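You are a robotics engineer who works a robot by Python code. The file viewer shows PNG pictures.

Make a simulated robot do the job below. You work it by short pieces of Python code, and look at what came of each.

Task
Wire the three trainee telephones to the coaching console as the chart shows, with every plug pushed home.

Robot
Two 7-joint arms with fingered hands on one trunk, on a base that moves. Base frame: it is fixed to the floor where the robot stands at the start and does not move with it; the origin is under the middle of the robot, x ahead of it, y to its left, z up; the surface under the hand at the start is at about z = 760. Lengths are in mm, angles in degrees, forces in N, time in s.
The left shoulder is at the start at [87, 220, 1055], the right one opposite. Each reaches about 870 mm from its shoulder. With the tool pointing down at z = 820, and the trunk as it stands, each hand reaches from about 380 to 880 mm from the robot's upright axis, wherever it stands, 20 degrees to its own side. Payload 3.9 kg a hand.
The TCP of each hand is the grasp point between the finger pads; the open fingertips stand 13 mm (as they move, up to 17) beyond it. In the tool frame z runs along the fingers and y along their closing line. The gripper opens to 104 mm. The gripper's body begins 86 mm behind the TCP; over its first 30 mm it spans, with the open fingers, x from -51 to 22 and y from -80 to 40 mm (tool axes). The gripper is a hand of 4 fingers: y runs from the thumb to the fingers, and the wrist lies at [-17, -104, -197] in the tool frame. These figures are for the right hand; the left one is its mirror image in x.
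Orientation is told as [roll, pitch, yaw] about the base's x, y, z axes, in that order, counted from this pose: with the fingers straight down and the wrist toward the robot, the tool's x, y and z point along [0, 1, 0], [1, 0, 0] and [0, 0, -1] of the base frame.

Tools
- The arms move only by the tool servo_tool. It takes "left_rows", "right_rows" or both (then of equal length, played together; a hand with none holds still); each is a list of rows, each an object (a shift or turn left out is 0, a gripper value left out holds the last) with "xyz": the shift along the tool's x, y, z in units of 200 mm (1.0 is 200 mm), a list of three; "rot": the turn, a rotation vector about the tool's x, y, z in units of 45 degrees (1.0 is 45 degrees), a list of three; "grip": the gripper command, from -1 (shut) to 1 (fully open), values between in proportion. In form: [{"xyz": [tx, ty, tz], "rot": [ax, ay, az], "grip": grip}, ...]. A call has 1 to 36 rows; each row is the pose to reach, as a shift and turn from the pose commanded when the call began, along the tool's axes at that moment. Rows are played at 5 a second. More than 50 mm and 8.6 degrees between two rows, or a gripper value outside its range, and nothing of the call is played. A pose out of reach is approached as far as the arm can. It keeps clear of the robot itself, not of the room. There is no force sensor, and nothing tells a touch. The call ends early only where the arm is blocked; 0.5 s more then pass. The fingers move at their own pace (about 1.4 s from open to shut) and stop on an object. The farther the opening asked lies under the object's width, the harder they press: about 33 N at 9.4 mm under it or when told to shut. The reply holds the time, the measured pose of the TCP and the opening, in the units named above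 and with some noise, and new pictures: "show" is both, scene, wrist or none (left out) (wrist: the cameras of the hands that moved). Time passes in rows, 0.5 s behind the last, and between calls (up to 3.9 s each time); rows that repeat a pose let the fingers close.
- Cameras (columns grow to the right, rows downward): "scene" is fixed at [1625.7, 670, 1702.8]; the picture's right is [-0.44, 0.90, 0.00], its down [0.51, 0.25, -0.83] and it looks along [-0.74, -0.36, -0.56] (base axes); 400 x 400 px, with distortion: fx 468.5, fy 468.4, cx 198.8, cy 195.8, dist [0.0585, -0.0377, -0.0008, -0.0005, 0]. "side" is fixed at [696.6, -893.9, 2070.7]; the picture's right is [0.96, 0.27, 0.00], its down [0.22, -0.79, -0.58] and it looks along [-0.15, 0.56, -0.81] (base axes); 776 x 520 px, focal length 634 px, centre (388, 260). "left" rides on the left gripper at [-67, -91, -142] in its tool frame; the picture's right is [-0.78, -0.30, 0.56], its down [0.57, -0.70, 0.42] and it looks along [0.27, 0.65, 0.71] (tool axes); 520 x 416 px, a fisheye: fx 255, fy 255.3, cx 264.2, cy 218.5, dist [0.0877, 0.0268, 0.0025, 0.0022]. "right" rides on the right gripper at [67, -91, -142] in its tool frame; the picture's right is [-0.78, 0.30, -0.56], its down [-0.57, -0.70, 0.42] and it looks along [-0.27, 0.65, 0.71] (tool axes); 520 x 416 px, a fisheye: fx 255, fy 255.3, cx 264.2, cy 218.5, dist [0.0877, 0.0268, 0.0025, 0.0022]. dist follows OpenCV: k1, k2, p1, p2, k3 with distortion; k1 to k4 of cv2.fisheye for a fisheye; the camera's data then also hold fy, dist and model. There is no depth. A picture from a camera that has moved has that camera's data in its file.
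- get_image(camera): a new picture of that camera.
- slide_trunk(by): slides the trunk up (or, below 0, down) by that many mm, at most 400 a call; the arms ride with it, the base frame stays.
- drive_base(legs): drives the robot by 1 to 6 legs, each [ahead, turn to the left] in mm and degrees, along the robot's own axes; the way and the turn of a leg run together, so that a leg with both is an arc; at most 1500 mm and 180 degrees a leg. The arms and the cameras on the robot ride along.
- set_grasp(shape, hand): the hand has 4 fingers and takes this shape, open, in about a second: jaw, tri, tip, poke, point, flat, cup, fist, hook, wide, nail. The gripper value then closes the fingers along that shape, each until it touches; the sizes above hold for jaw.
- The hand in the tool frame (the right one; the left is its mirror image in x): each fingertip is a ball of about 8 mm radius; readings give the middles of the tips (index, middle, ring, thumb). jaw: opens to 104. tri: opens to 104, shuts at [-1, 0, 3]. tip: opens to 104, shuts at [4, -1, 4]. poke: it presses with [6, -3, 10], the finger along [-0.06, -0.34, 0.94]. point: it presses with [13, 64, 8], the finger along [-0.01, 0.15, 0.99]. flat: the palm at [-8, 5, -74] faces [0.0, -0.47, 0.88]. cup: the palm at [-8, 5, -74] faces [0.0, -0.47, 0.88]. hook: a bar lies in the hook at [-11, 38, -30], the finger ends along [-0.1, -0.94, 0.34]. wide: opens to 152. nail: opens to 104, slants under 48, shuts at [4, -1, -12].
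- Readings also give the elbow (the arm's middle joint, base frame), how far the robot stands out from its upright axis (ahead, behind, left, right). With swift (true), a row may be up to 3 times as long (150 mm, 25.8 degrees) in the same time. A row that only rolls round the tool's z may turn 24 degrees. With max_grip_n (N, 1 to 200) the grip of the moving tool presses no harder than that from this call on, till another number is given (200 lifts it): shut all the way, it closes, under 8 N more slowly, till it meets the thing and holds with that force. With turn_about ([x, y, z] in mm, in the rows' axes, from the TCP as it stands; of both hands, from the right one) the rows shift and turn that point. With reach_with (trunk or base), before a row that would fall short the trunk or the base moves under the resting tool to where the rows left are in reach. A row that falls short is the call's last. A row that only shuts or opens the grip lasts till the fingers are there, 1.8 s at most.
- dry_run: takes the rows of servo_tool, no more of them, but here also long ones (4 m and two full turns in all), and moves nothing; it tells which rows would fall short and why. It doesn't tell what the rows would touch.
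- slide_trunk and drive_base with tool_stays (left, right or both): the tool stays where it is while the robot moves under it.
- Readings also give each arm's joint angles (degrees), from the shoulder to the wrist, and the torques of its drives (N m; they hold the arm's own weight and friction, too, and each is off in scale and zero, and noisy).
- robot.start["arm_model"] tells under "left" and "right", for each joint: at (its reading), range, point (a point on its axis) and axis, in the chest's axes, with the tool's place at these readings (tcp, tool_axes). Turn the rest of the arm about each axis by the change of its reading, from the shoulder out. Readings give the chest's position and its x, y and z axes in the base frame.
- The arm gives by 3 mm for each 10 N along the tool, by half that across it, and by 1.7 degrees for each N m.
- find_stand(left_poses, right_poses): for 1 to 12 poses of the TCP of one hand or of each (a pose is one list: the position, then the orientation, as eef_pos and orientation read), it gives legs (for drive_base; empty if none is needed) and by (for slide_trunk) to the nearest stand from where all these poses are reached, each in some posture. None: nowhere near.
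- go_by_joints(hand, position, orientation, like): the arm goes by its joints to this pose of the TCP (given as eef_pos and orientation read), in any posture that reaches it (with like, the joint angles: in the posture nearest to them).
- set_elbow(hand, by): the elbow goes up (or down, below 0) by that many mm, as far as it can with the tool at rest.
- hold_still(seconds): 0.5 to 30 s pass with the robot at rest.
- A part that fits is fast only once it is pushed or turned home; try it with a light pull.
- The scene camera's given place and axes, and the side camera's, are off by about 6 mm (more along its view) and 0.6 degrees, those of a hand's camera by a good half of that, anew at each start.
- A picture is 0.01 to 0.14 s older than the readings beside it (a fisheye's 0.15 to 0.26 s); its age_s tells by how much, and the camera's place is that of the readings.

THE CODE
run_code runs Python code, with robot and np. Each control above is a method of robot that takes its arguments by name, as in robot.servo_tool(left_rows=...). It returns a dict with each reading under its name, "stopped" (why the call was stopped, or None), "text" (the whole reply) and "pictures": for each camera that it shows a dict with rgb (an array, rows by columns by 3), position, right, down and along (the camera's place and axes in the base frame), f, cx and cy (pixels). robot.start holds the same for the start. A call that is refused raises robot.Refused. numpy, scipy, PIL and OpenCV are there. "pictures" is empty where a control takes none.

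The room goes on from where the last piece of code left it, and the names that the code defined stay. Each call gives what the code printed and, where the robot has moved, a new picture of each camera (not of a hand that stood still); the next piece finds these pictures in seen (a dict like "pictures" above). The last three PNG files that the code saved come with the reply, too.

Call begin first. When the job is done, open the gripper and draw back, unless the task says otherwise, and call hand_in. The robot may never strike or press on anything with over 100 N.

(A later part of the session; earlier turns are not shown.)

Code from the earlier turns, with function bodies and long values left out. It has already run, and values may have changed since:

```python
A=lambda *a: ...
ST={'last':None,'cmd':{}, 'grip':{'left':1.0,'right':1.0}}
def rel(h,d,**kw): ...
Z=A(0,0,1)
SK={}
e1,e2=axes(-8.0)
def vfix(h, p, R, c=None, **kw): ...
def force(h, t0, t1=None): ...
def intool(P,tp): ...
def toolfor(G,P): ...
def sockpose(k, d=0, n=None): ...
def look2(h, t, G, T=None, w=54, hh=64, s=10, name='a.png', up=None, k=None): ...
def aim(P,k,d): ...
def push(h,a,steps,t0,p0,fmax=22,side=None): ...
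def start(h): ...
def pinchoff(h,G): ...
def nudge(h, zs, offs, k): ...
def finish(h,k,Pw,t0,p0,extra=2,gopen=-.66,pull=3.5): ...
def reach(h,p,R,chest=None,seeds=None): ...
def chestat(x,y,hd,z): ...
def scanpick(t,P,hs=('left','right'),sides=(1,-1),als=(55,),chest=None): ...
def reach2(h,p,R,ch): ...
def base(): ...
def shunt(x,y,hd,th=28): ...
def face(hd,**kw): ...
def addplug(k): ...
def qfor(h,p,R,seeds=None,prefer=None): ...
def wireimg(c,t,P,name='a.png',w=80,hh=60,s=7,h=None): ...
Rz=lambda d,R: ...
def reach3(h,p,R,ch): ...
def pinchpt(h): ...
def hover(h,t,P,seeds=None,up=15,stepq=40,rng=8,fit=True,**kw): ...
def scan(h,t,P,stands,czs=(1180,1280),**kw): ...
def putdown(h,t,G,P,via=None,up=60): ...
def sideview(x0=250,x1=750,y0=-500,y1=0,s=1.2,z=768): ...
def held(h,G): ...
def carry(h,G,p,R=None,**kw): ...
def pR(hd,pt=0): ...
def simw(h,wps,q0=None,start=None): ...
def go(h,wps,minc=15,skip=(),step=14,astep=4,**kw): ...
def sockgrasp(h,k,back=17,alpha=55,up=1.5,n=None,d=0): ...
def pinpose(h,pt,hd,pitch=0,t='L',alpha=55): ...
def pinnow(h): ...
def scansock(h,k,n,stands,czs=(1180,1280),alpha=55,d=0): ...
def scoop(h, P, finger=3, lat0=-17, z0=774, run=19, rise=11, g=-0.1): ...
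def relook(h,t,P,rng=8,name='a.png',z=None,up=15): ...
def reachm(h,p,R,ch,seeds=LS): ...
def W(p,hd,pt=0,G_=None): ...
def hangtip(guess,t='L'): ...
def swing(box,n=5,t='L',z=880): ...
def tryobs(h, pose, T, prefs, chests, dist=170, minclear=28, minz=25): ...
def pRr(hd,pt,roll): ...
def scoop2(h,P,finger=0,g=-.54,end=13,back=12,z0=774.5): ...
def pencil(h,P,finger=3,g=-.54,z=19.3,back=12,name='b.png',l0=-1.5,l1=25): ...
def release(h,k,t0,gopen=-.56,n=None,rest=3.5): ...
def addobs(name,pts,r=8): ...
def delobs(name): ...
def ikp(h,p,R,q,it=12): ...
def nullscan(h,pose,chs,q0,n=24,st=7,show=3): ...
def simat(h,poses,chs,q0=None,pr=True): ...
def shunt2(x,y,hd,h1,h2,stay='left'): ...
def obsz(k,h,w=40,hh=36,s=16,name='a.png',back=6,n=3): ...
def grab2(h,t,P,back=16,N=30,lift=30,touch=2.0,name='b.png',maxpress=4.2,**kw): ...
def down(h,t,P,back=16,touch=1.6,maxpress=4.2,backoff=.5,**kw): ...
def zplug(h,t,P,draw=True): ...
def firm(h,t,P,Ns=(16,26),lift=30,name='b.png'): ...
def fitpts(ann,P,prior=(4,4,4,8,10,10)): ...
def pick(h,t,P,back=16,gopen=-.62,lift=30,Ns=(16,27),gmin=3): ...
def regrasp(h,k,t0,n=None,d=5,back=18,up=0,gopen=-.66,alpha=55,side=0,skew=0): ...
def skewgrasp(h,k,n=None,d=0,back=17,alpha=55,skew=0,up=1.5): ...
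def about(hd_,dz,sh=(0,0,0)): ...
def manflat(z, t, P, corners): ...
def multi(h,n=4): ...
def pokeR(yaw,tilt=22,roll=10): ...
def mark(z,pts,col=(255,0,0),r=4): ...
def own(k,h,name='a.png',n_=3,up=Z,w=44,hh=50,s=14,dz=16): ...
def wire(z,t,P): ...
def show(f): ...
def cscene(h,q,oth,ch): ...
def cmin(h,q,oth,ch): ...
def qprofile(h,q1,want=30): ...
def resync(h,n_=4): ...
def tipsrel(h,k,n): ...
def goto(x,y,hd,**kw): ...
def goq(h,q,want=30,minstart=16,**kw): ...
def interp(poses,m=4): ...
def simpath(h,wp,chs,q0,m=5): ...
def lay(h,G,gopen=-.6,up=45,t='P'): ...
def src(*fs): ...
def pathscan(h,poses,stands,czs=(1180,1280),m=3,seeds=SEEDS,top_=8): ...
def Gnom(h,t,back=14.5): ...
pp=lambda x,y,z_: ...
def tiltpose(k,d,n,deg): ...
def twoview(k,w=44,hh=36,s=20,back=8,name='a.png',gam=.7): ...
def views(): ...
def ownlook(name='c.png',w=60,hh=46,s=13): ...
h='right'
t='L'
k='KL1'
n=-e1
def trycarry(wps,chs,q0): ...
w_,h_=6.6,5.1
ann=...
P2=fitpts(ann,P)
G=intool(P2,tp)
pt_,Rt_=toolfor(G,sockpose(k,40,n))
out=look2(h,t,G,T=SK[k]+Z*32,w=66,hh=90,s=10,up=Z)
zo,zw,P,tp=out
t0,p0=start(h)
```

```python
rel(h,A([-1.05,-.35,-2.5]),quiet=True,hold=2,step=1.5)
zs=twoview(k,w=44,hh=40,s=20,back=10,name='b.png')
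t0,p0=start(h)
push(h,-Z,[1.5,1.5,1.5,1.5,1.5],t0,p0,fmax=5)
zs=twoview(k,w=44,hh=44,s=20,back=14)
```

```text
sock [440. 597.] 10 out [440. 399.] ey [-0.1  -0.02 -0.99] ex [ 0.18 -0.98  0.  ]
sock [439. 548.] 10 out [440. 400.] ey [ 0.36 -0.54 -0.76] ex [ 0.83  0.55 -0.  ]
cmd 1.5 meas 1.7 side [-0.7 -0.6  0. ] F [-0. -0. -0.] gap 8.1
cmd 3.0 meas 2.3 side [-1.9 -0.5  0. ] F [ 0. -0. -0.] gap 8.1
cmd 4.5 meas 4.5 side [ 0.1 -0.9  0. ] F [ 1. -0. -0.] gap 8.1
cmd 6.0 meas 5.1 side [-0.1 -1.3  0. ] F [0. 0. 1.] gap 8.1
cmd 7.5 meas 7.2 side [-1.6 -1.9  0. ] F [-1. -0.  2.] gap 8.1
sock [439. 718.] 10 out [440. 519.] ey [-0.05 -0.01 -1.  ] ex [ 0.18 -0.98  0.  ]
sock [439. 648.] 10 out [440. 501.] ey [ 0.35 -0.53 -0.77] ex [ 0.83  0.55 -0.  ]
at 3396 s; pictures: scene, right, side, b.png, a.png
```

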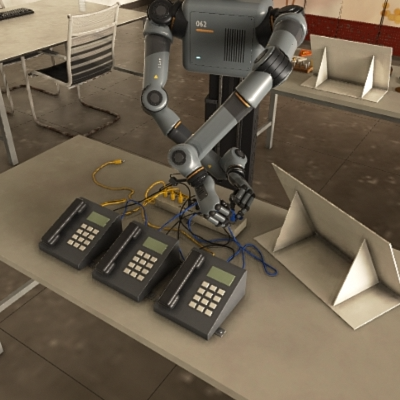

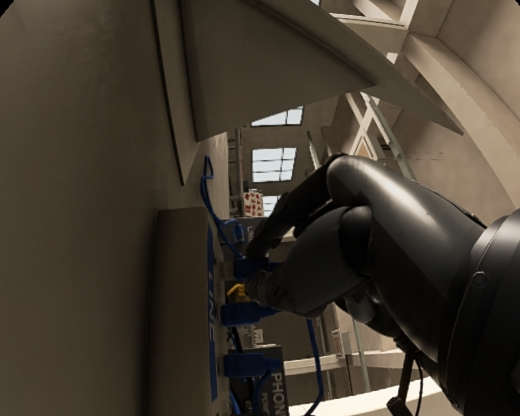

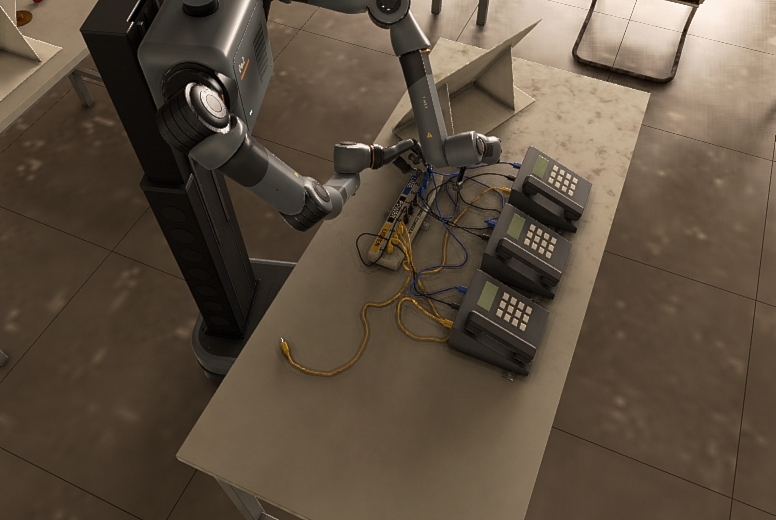

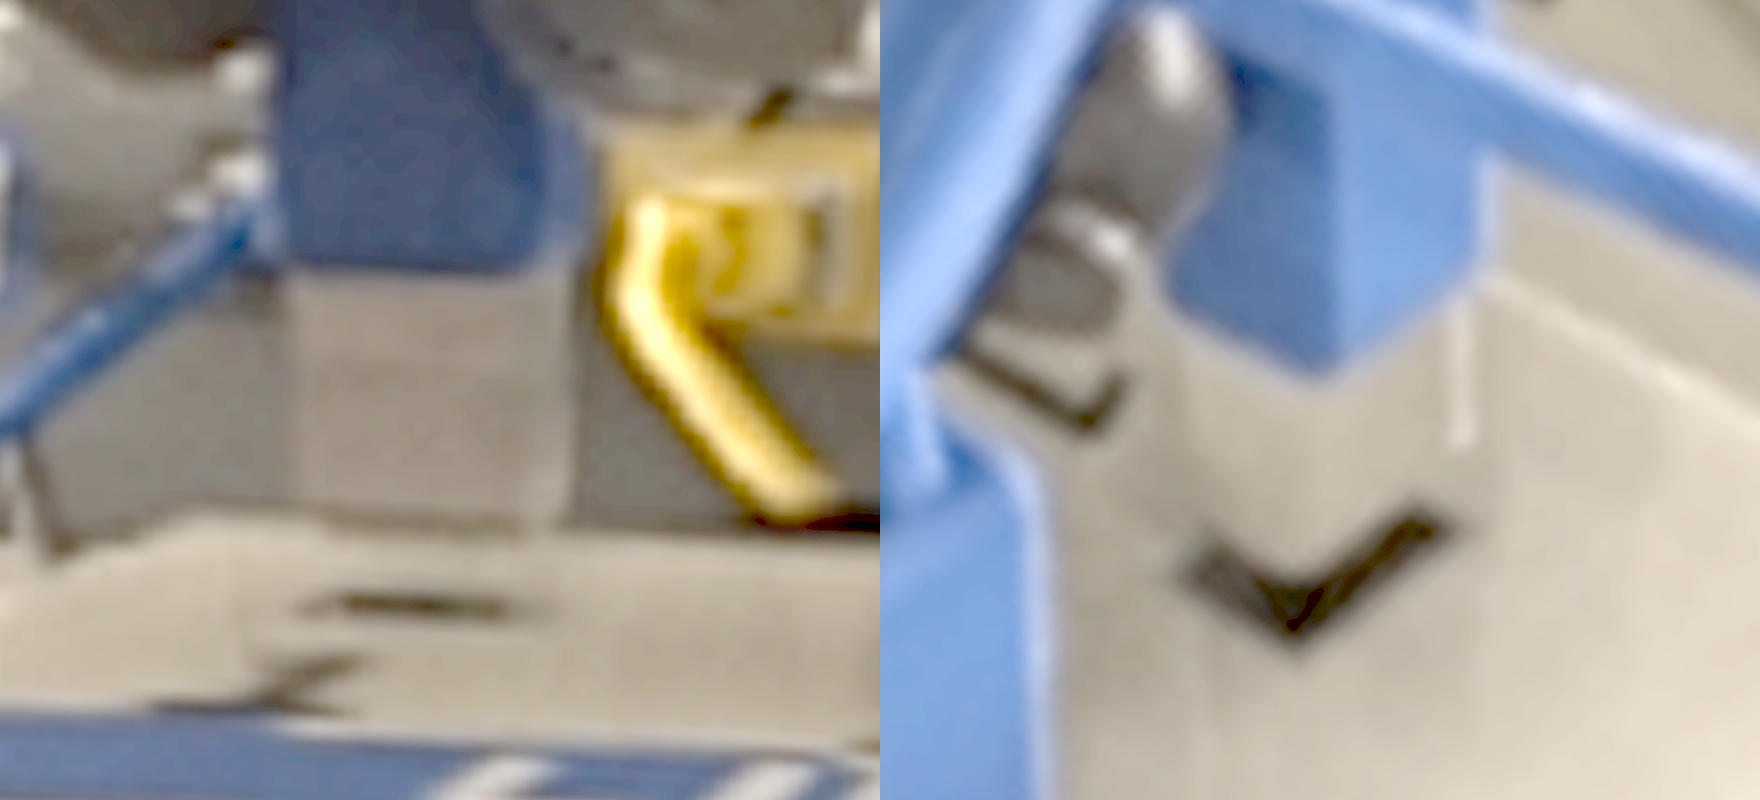

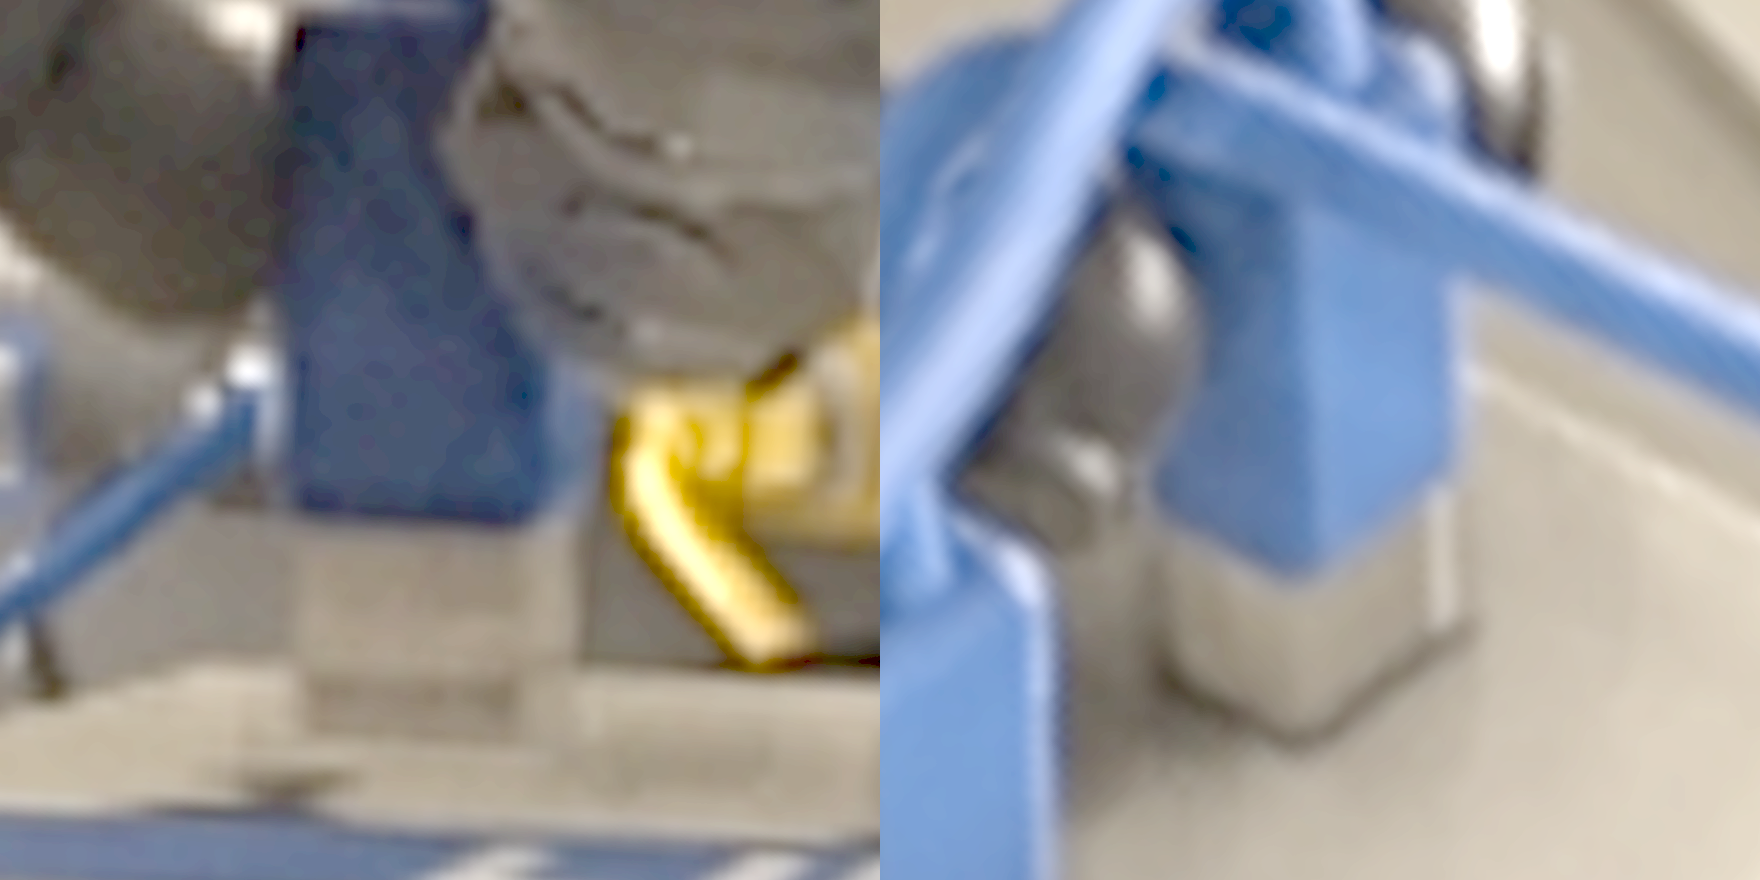

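```python
push(h,-Z,[1,1,1,1,1,1],t0,p0,fmax=7)
zs=twoview(k,w=44,hh=44,s=20,back=14)
```

```text
cmd 8.5 meas 7.7 side [-1.2 -0.1  0. ] F [-1.  1.  3.] gap 6.6
cmd 9.5 meas 8.0 side [-1.1  0.3  0. ] F [1. 3. 2.] gap 5.7
cmd 10.5 meas 8.1 side [-1.   0.1  0. ] F [-1.  3.  4.] gap 5.7
cmd 11.5 meas 10.9 side [-1.6 -0.1  0. ] F [1. 3. 5.] gap 5.7
cmd 12.5 meas 10.5 side [-1.4 -0.6  0. ] F [-1.  3.  6.] gap 6.2
cmd 13.5 meas 11.0 side [-1.2 -0.7  0. ] F [0. 3. 5.] gap 6.2
sock [440. 719.] 10 out [440. 519.] ey [-0.02 -0.   -1.  ] ex [ 0.18 -0.98  0.  ]
sock [439. 647.] 10 out [439. 500.] ey [ 0.35 -0.53 -0.77] ex [ 0.83  0.55 -0.  ]
at 3401 s; pictures: scene, right, side, a.png
```

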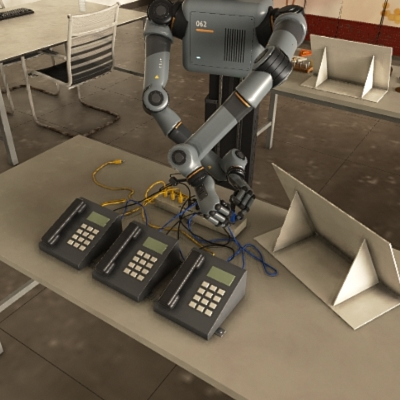

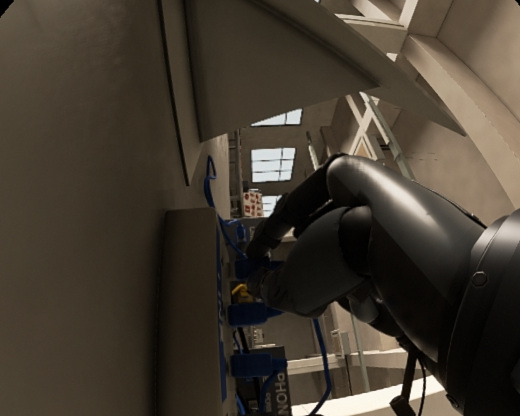

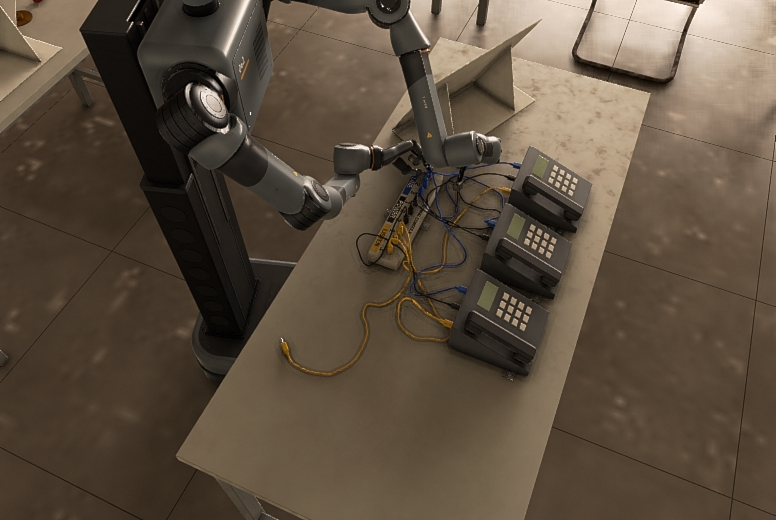

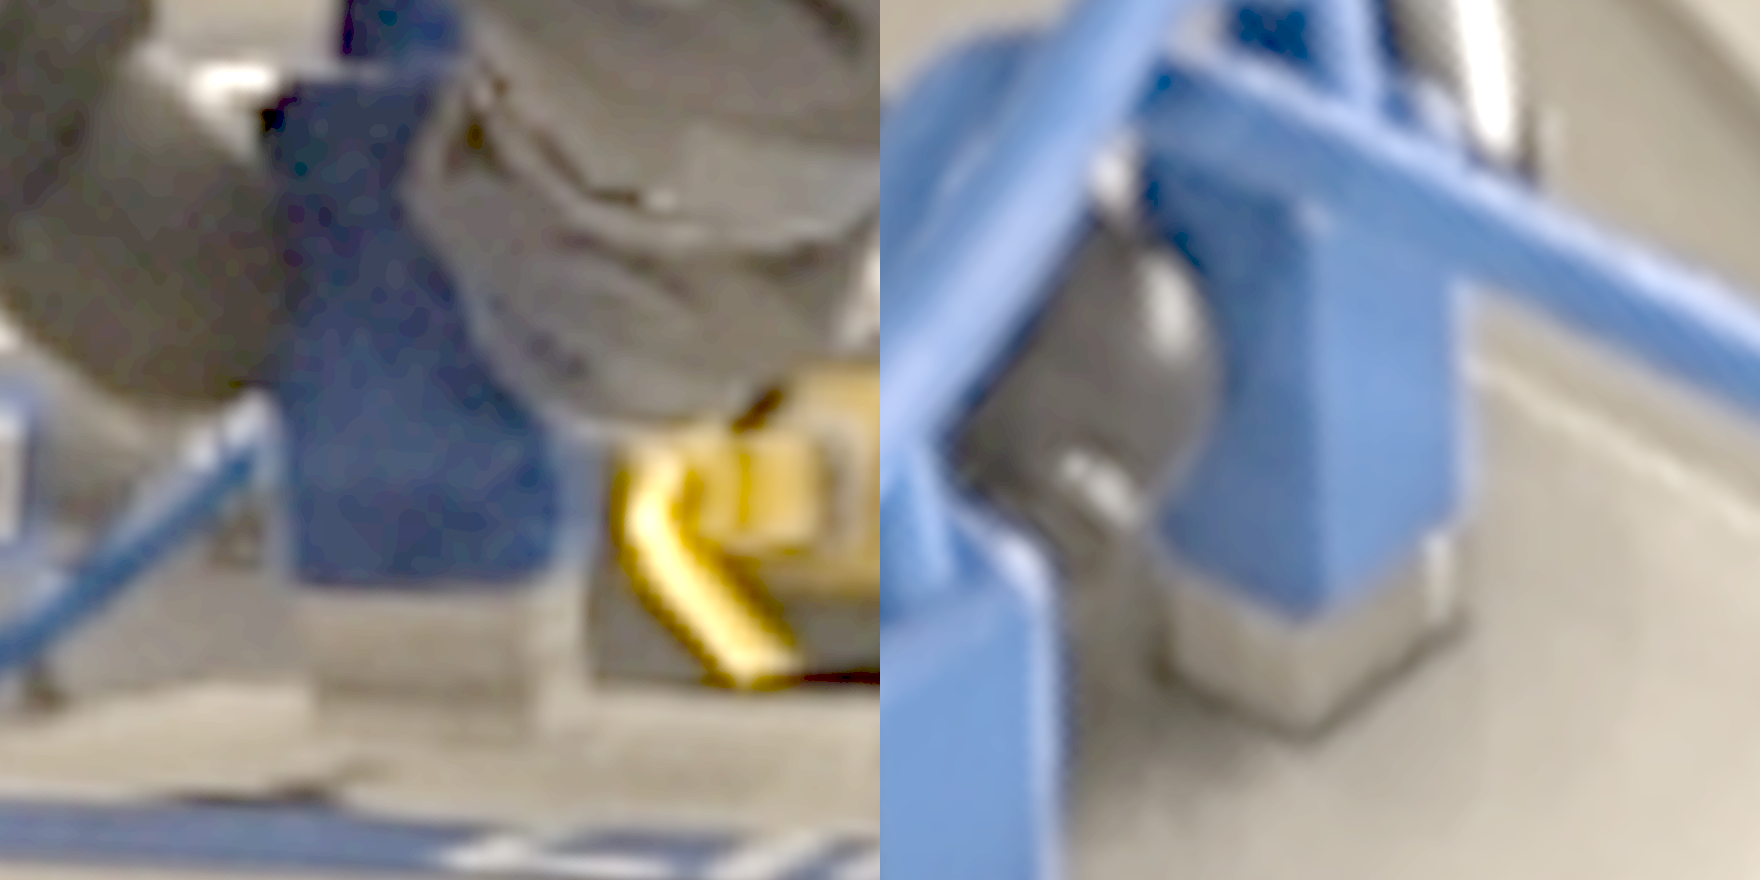

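```python
rel(h,-e2*.5,quiet=True,hold=1,step=1)
push(h,-Z,[1,1,1,1,1,1],t0,p0,fmax=12)
zs=twoview(k,w=60,hh=50,s=15,back=14)
```

```text
cmd 14.5 meas 12.0 side [-1.2 -1.2  0. ] F [0. 1. 8.] gap 5.6
cmd 15.5 meas 12.1 side [-1.3 -1.4  0. ] F [-0.  2.  9.] gap 5.6
cmd 16.5 meas 12.4 side [-1.3 -1.4  0. ] F [-1.  1. 11.] gap 5.6
cmd 17.5 meas 13.5 side [-1.6 -1.9  0. ] F [-1.  1. 13.] gap 5.6
force limit
sock [449. 584.] 10 out [449. 434.] ey [-0.01 -0.   -1.  ] ex [ 0.17 -0.98  0.  ]
sock [450. 530.] 10 out [450. 420.] ey [ 0.35 -0.54 -0.77] ex [ 0.84  0.55 -0.  ]
at 3404 s; pictures: scene, side, a.png
```

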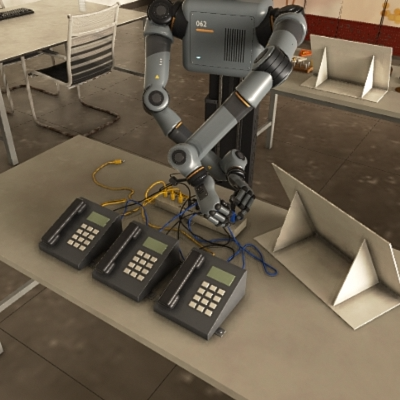

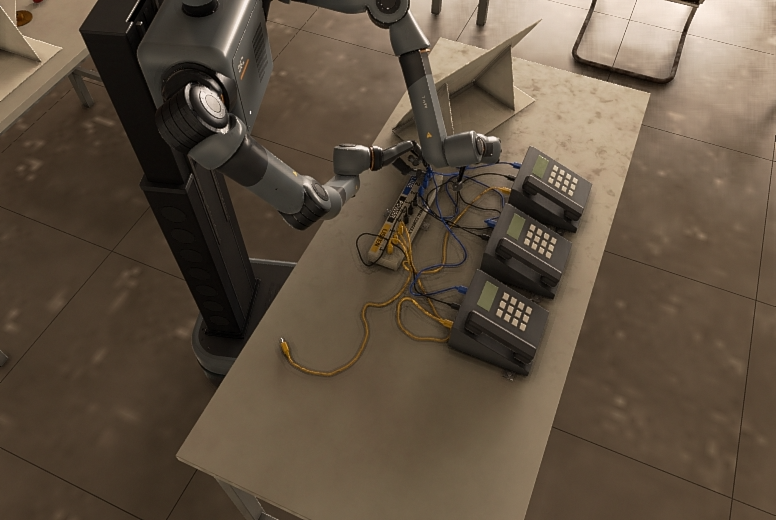

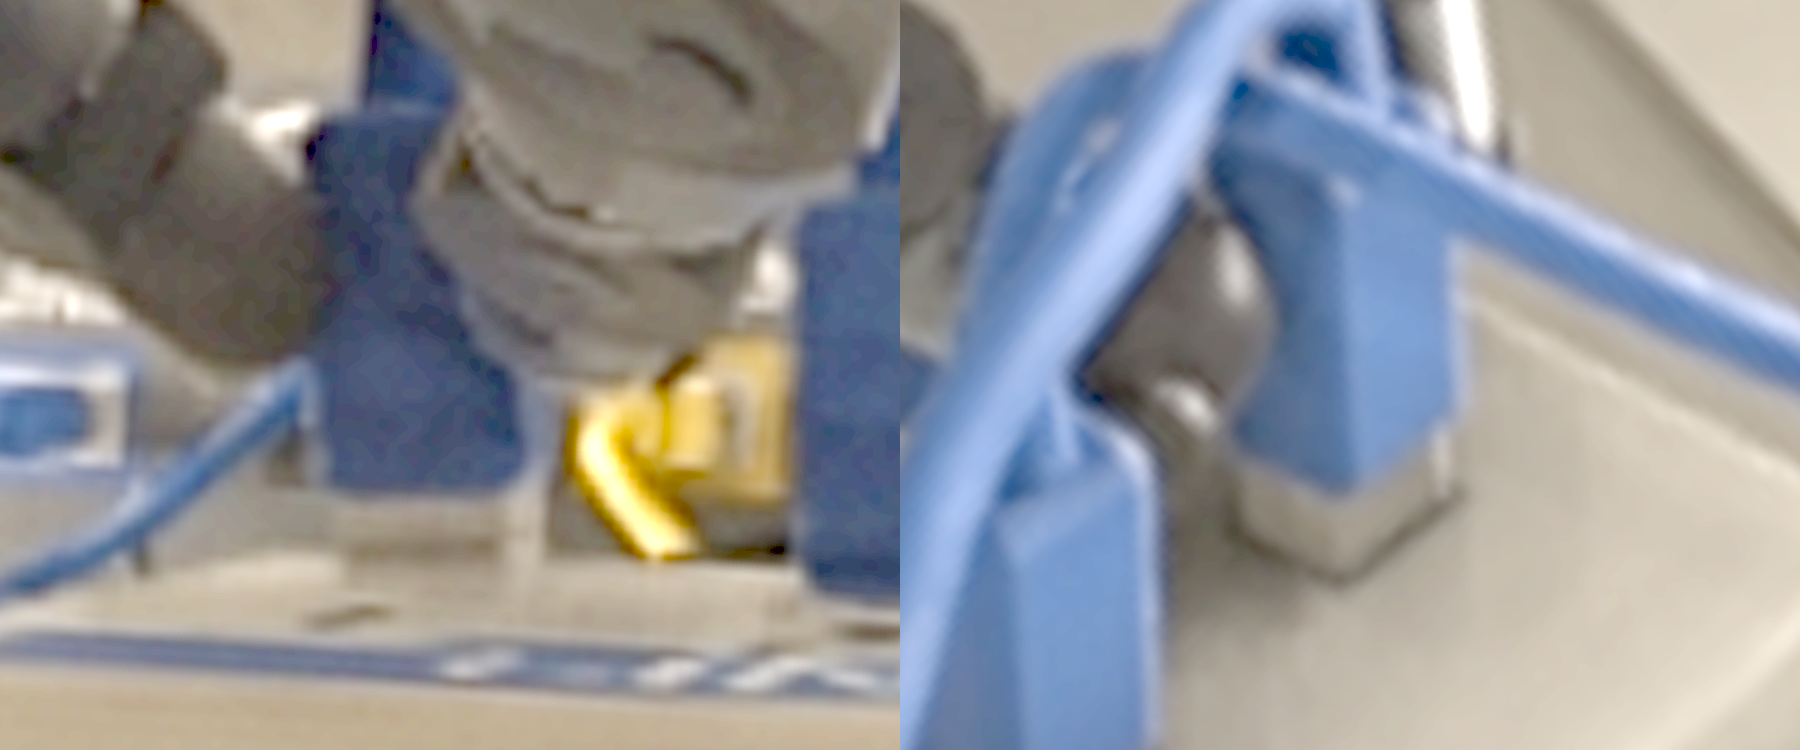

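```python
push(h,-Z,[.8,.8,.8,.8,.8,.8],t0,p0,fmax=17.5)
zs=twoview(k,w=60,hh=50,s=15,back=14)
```

```text
cmd 18.3 meas 13.5 side [-2.7 -1.2  0. ] F [-0.  1. 11.] gap 5.3
cmd 19.1 meas 13.9 side [-2.2 -1.3  0. ] F [ 1.  1. 13.] gap 5.7
cmd 19.9 meas 15.0 side [-1.3 -1.   0. ] F [ 0.  0. 14.] gap 5.7
cmd 20.7 meas 15.2 side [-1.3 -0.9  0. ] F [-0.  0. 15.] gap 5.7
cmd 21.5 meas 15.3 side [-1.3 -0.9  0. ] F [-0.  1. 16.] gap 5.7
cmd 22.3 meas 14.5 side [-2.4 -1.5  0. ] F [ 1.  1. 18.] gap 5.8
force limit
sock [450. 585.] 10 out [450. 435.] ey [ 0.01  0.   -1.  ] ex [ 0.18 -0.98  0.  ]
sock [449. 530.] 10 out [450. 420.] ey [ 0.35 -0.54 -0.77] ex [ 0.84  0.55 -0.  ]
at 3409 s; pictures: scene, side, a.png
```

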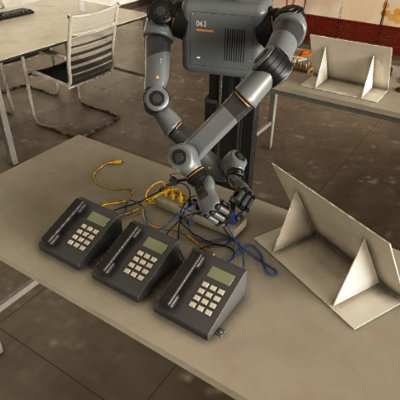

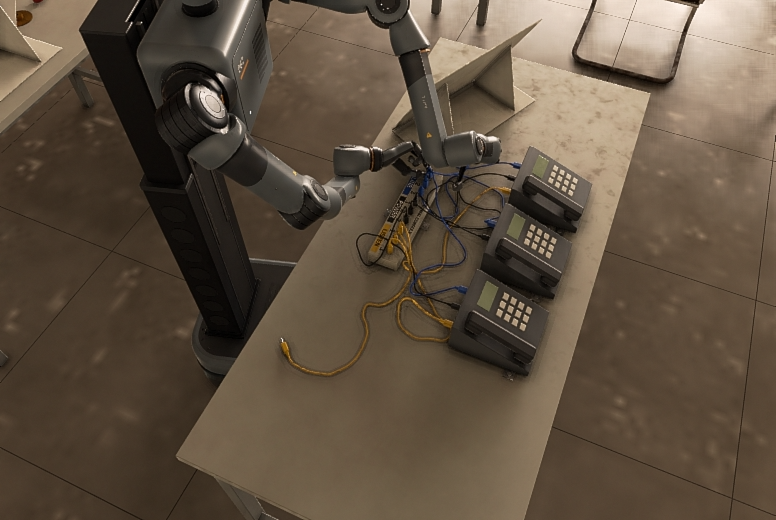

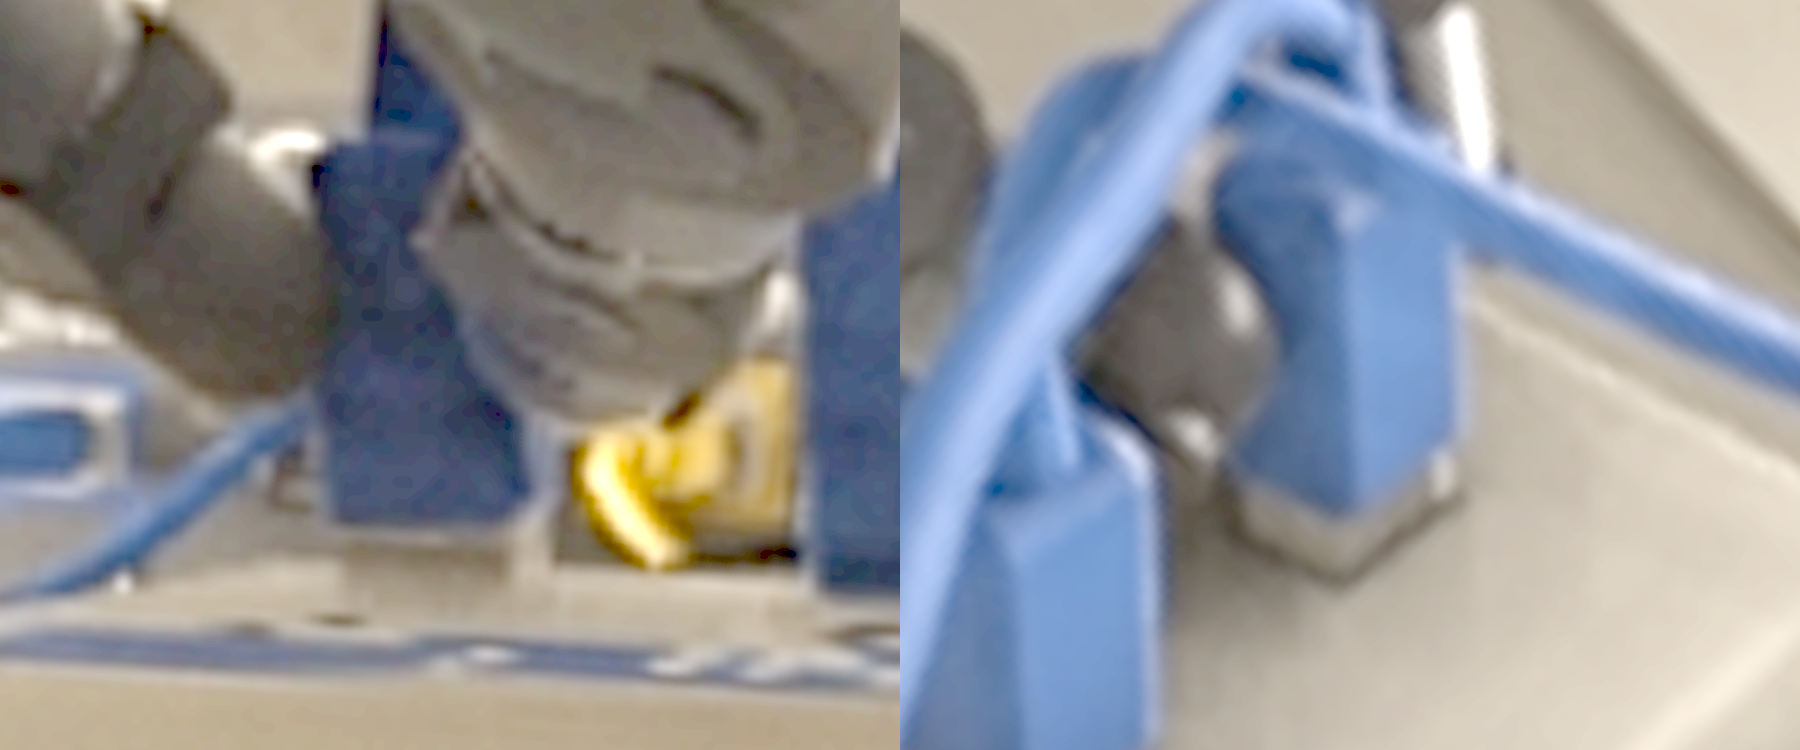

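```python
rel(h,A([1.3,-.5,0]),quiet=True,hold=2,step=.8)
print(force(h,t0),ST['last']['right_finger_gap'])
zs=twoview(k,w=60,hh=50,s=15,back=14)
```

```text
[-1.23  0.13 18.18] 6.0
sock [449. 585.] 10 out [449. 435.] ey [ 0.01  0.   -1.  ] ex [ 0.17 -0.98  0.  ]
sock [449. 530.] 10 out [450. 420.] ey [ 0.35 -0.54 -0.77] ex [ 0.84  0.54 -0.  ]
at 3410 s; pictures: scene, side, a.png
```

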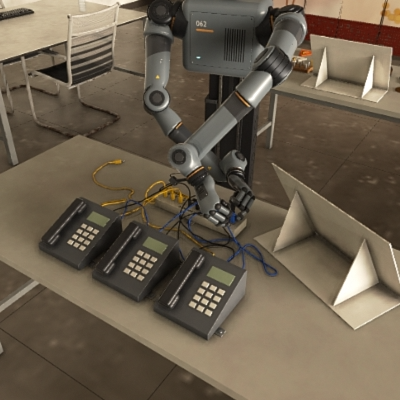

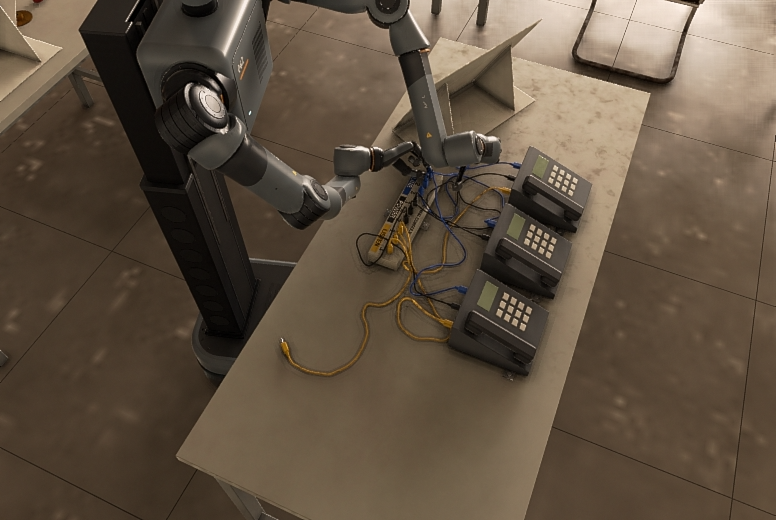

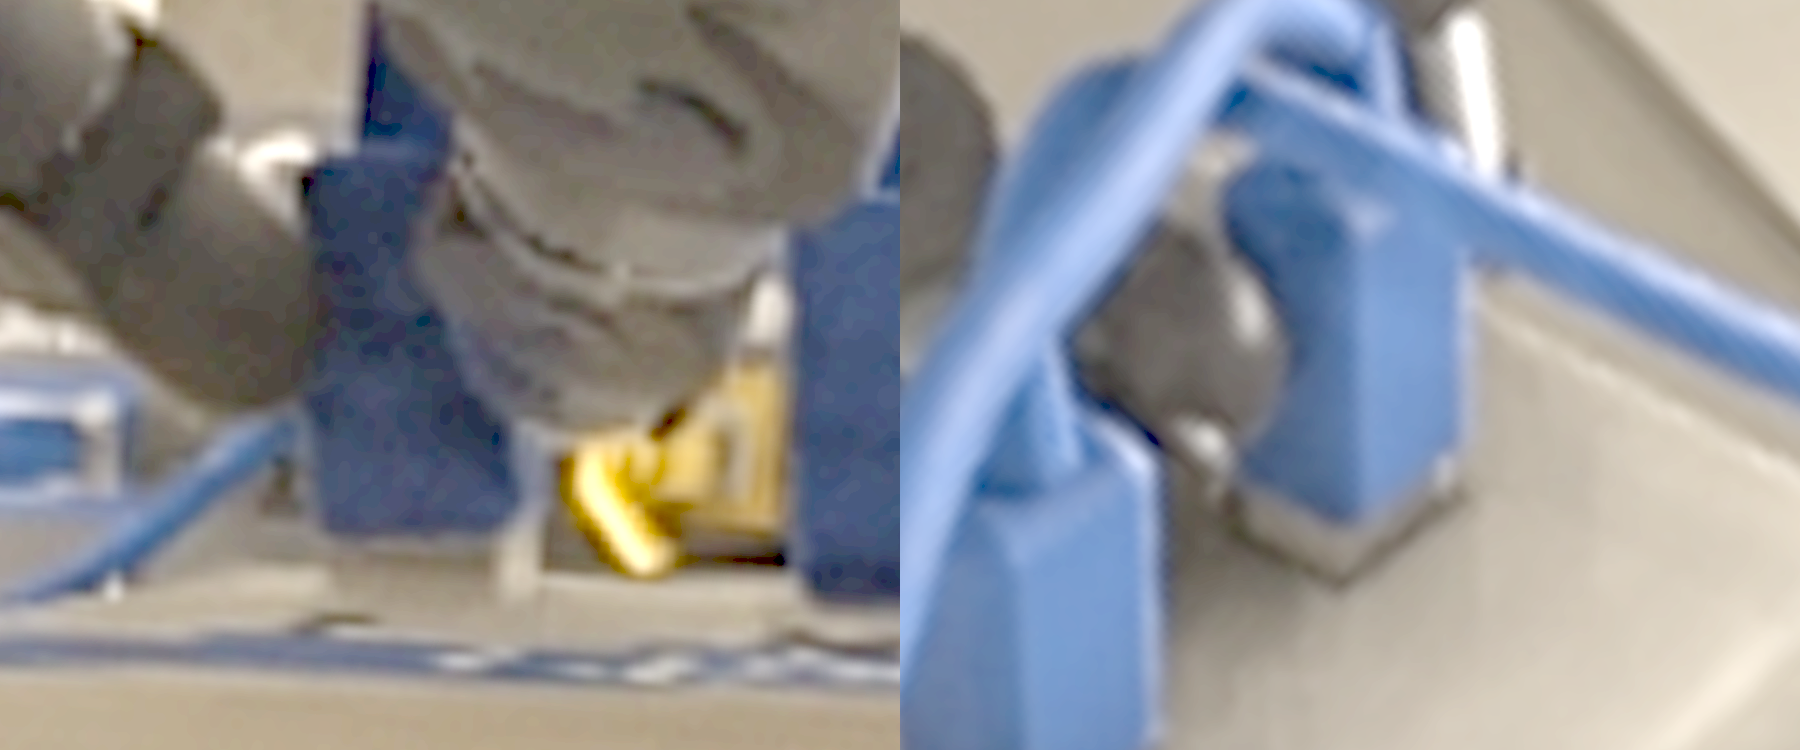

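```python
push(h,-Z,[.6,.6,.6,.6],t0,p0,fmax=20.5)
zs=twoview(k,w=60,hh=50,s=15,back=14)
```

```text
cmd 22.9 meas 14.2 side [-0.5 -0.7  0. ] F [-1.  0. 18.] gap 5.9
cmd 23.5 meas 14.1 side [-0.5 -0.7  0. ] F [-1.  0. 18.] gap 5.9
cmd 24.1 meas 18.5 side [ 0.  -2.7  0. ] F [-1.  1. 14.] gap 5.9
cmd 24.7 meas 18.5 side [-0.1 -2.7  0. ] F [-0.  1. 13.] gap 5.9
sock [449. 585.] 10 out [449. 435.] ey [ 0.01  0.   -1.  ] ex [ 0.18 -0.98  0.  ]
sock [449. 530.] 10 out [450. 420.] ey [ 0.35 -0.54 -0.77] ex [ 0.84  0.55 -0.  ]
at 3413 s; pictures: scene, side, a.png
```

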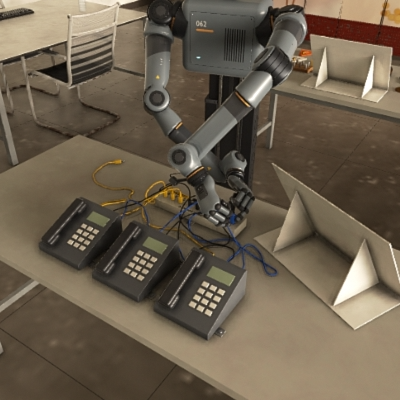

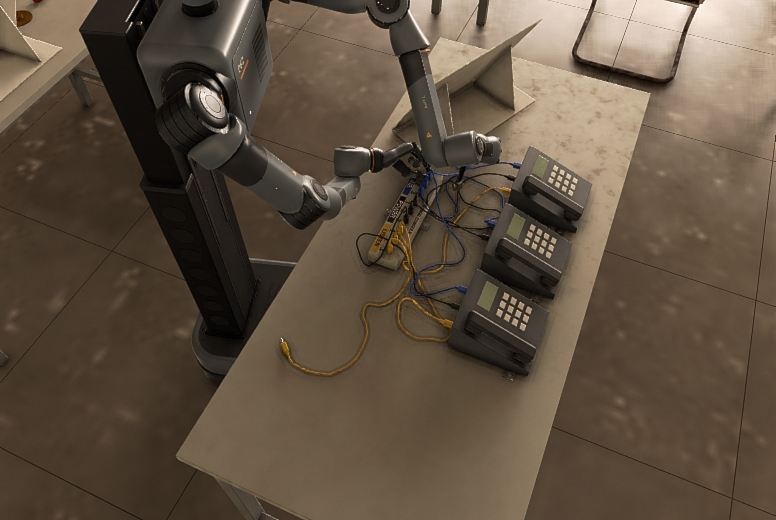

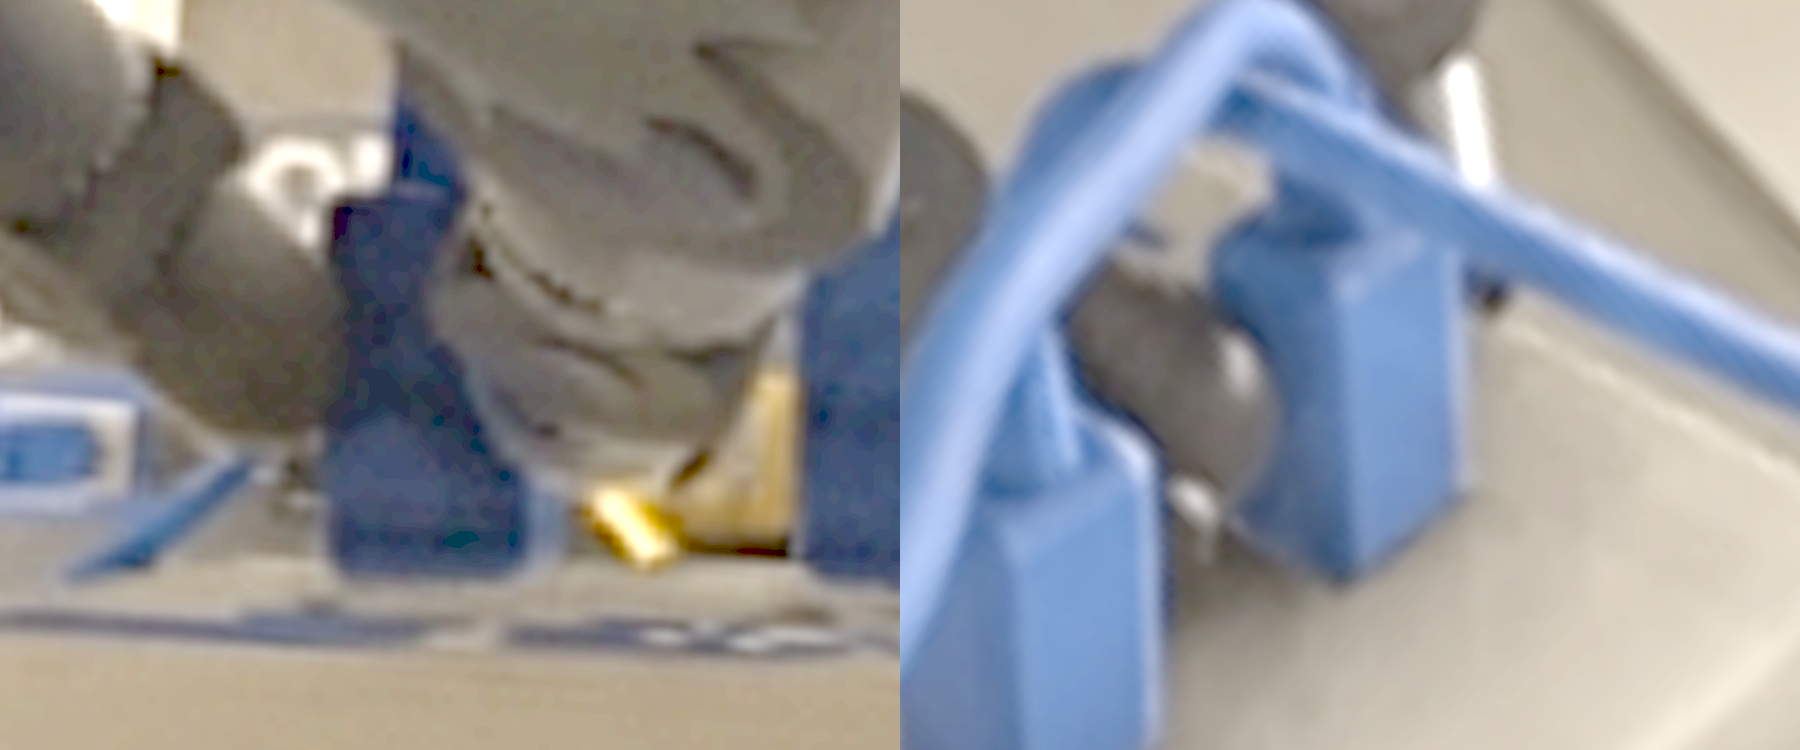

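```python
push(h,-Z,[.7,.7,.7,.7],t0,p0,fmax=17.5)
zs=twoview(k,w=60,hh=50,s=15,back=14,name='b.png')
release(h,k,t0,gopen=-.70,rest=2.5)
rel(h,e2*1,quiet=True,hold=1,step=1)
print(force(h,t0))
zs=twoview(k,w=60,hh=50,s=15,back=14)
```

```text
cmd 25.4 meas 18.8 side [-0.2 -2.5  0. ] F [-1. -1. 16.] gap 5.9
cmd 26.1 meas 19.0 side [-0.3 -2.5  0. ] F [-1. -1. 19.] gap 5.9
force limit
sock [450. 585.] 10 out [449. 435.] ey [ 0.02  0.   -1.  ] ex [ 0.18 -0.98  0.  ]
sock [449. 530.] 10 out [450. 420.] ey [ 0.35 -0.54 -0.77] ex [ 0.84  0.54 -0.  ]
F before opening [0.2  1.59 1.55]
open 14.4
[-0.64  2.87  0.55]
sock [450. 585.] 10 out [450. 435.] ey [ 0.01  0.   -1.  ] ex [ 0.18 -0.98  0.  ]
sock [450. 531.] 10 out [449. 420.] ey [ 0.35 -0.53 -0.77] ex [ 0.83  0.55 -0.  ]
at 3422 s; pictures: scene, right, side, b.png, a.png
```

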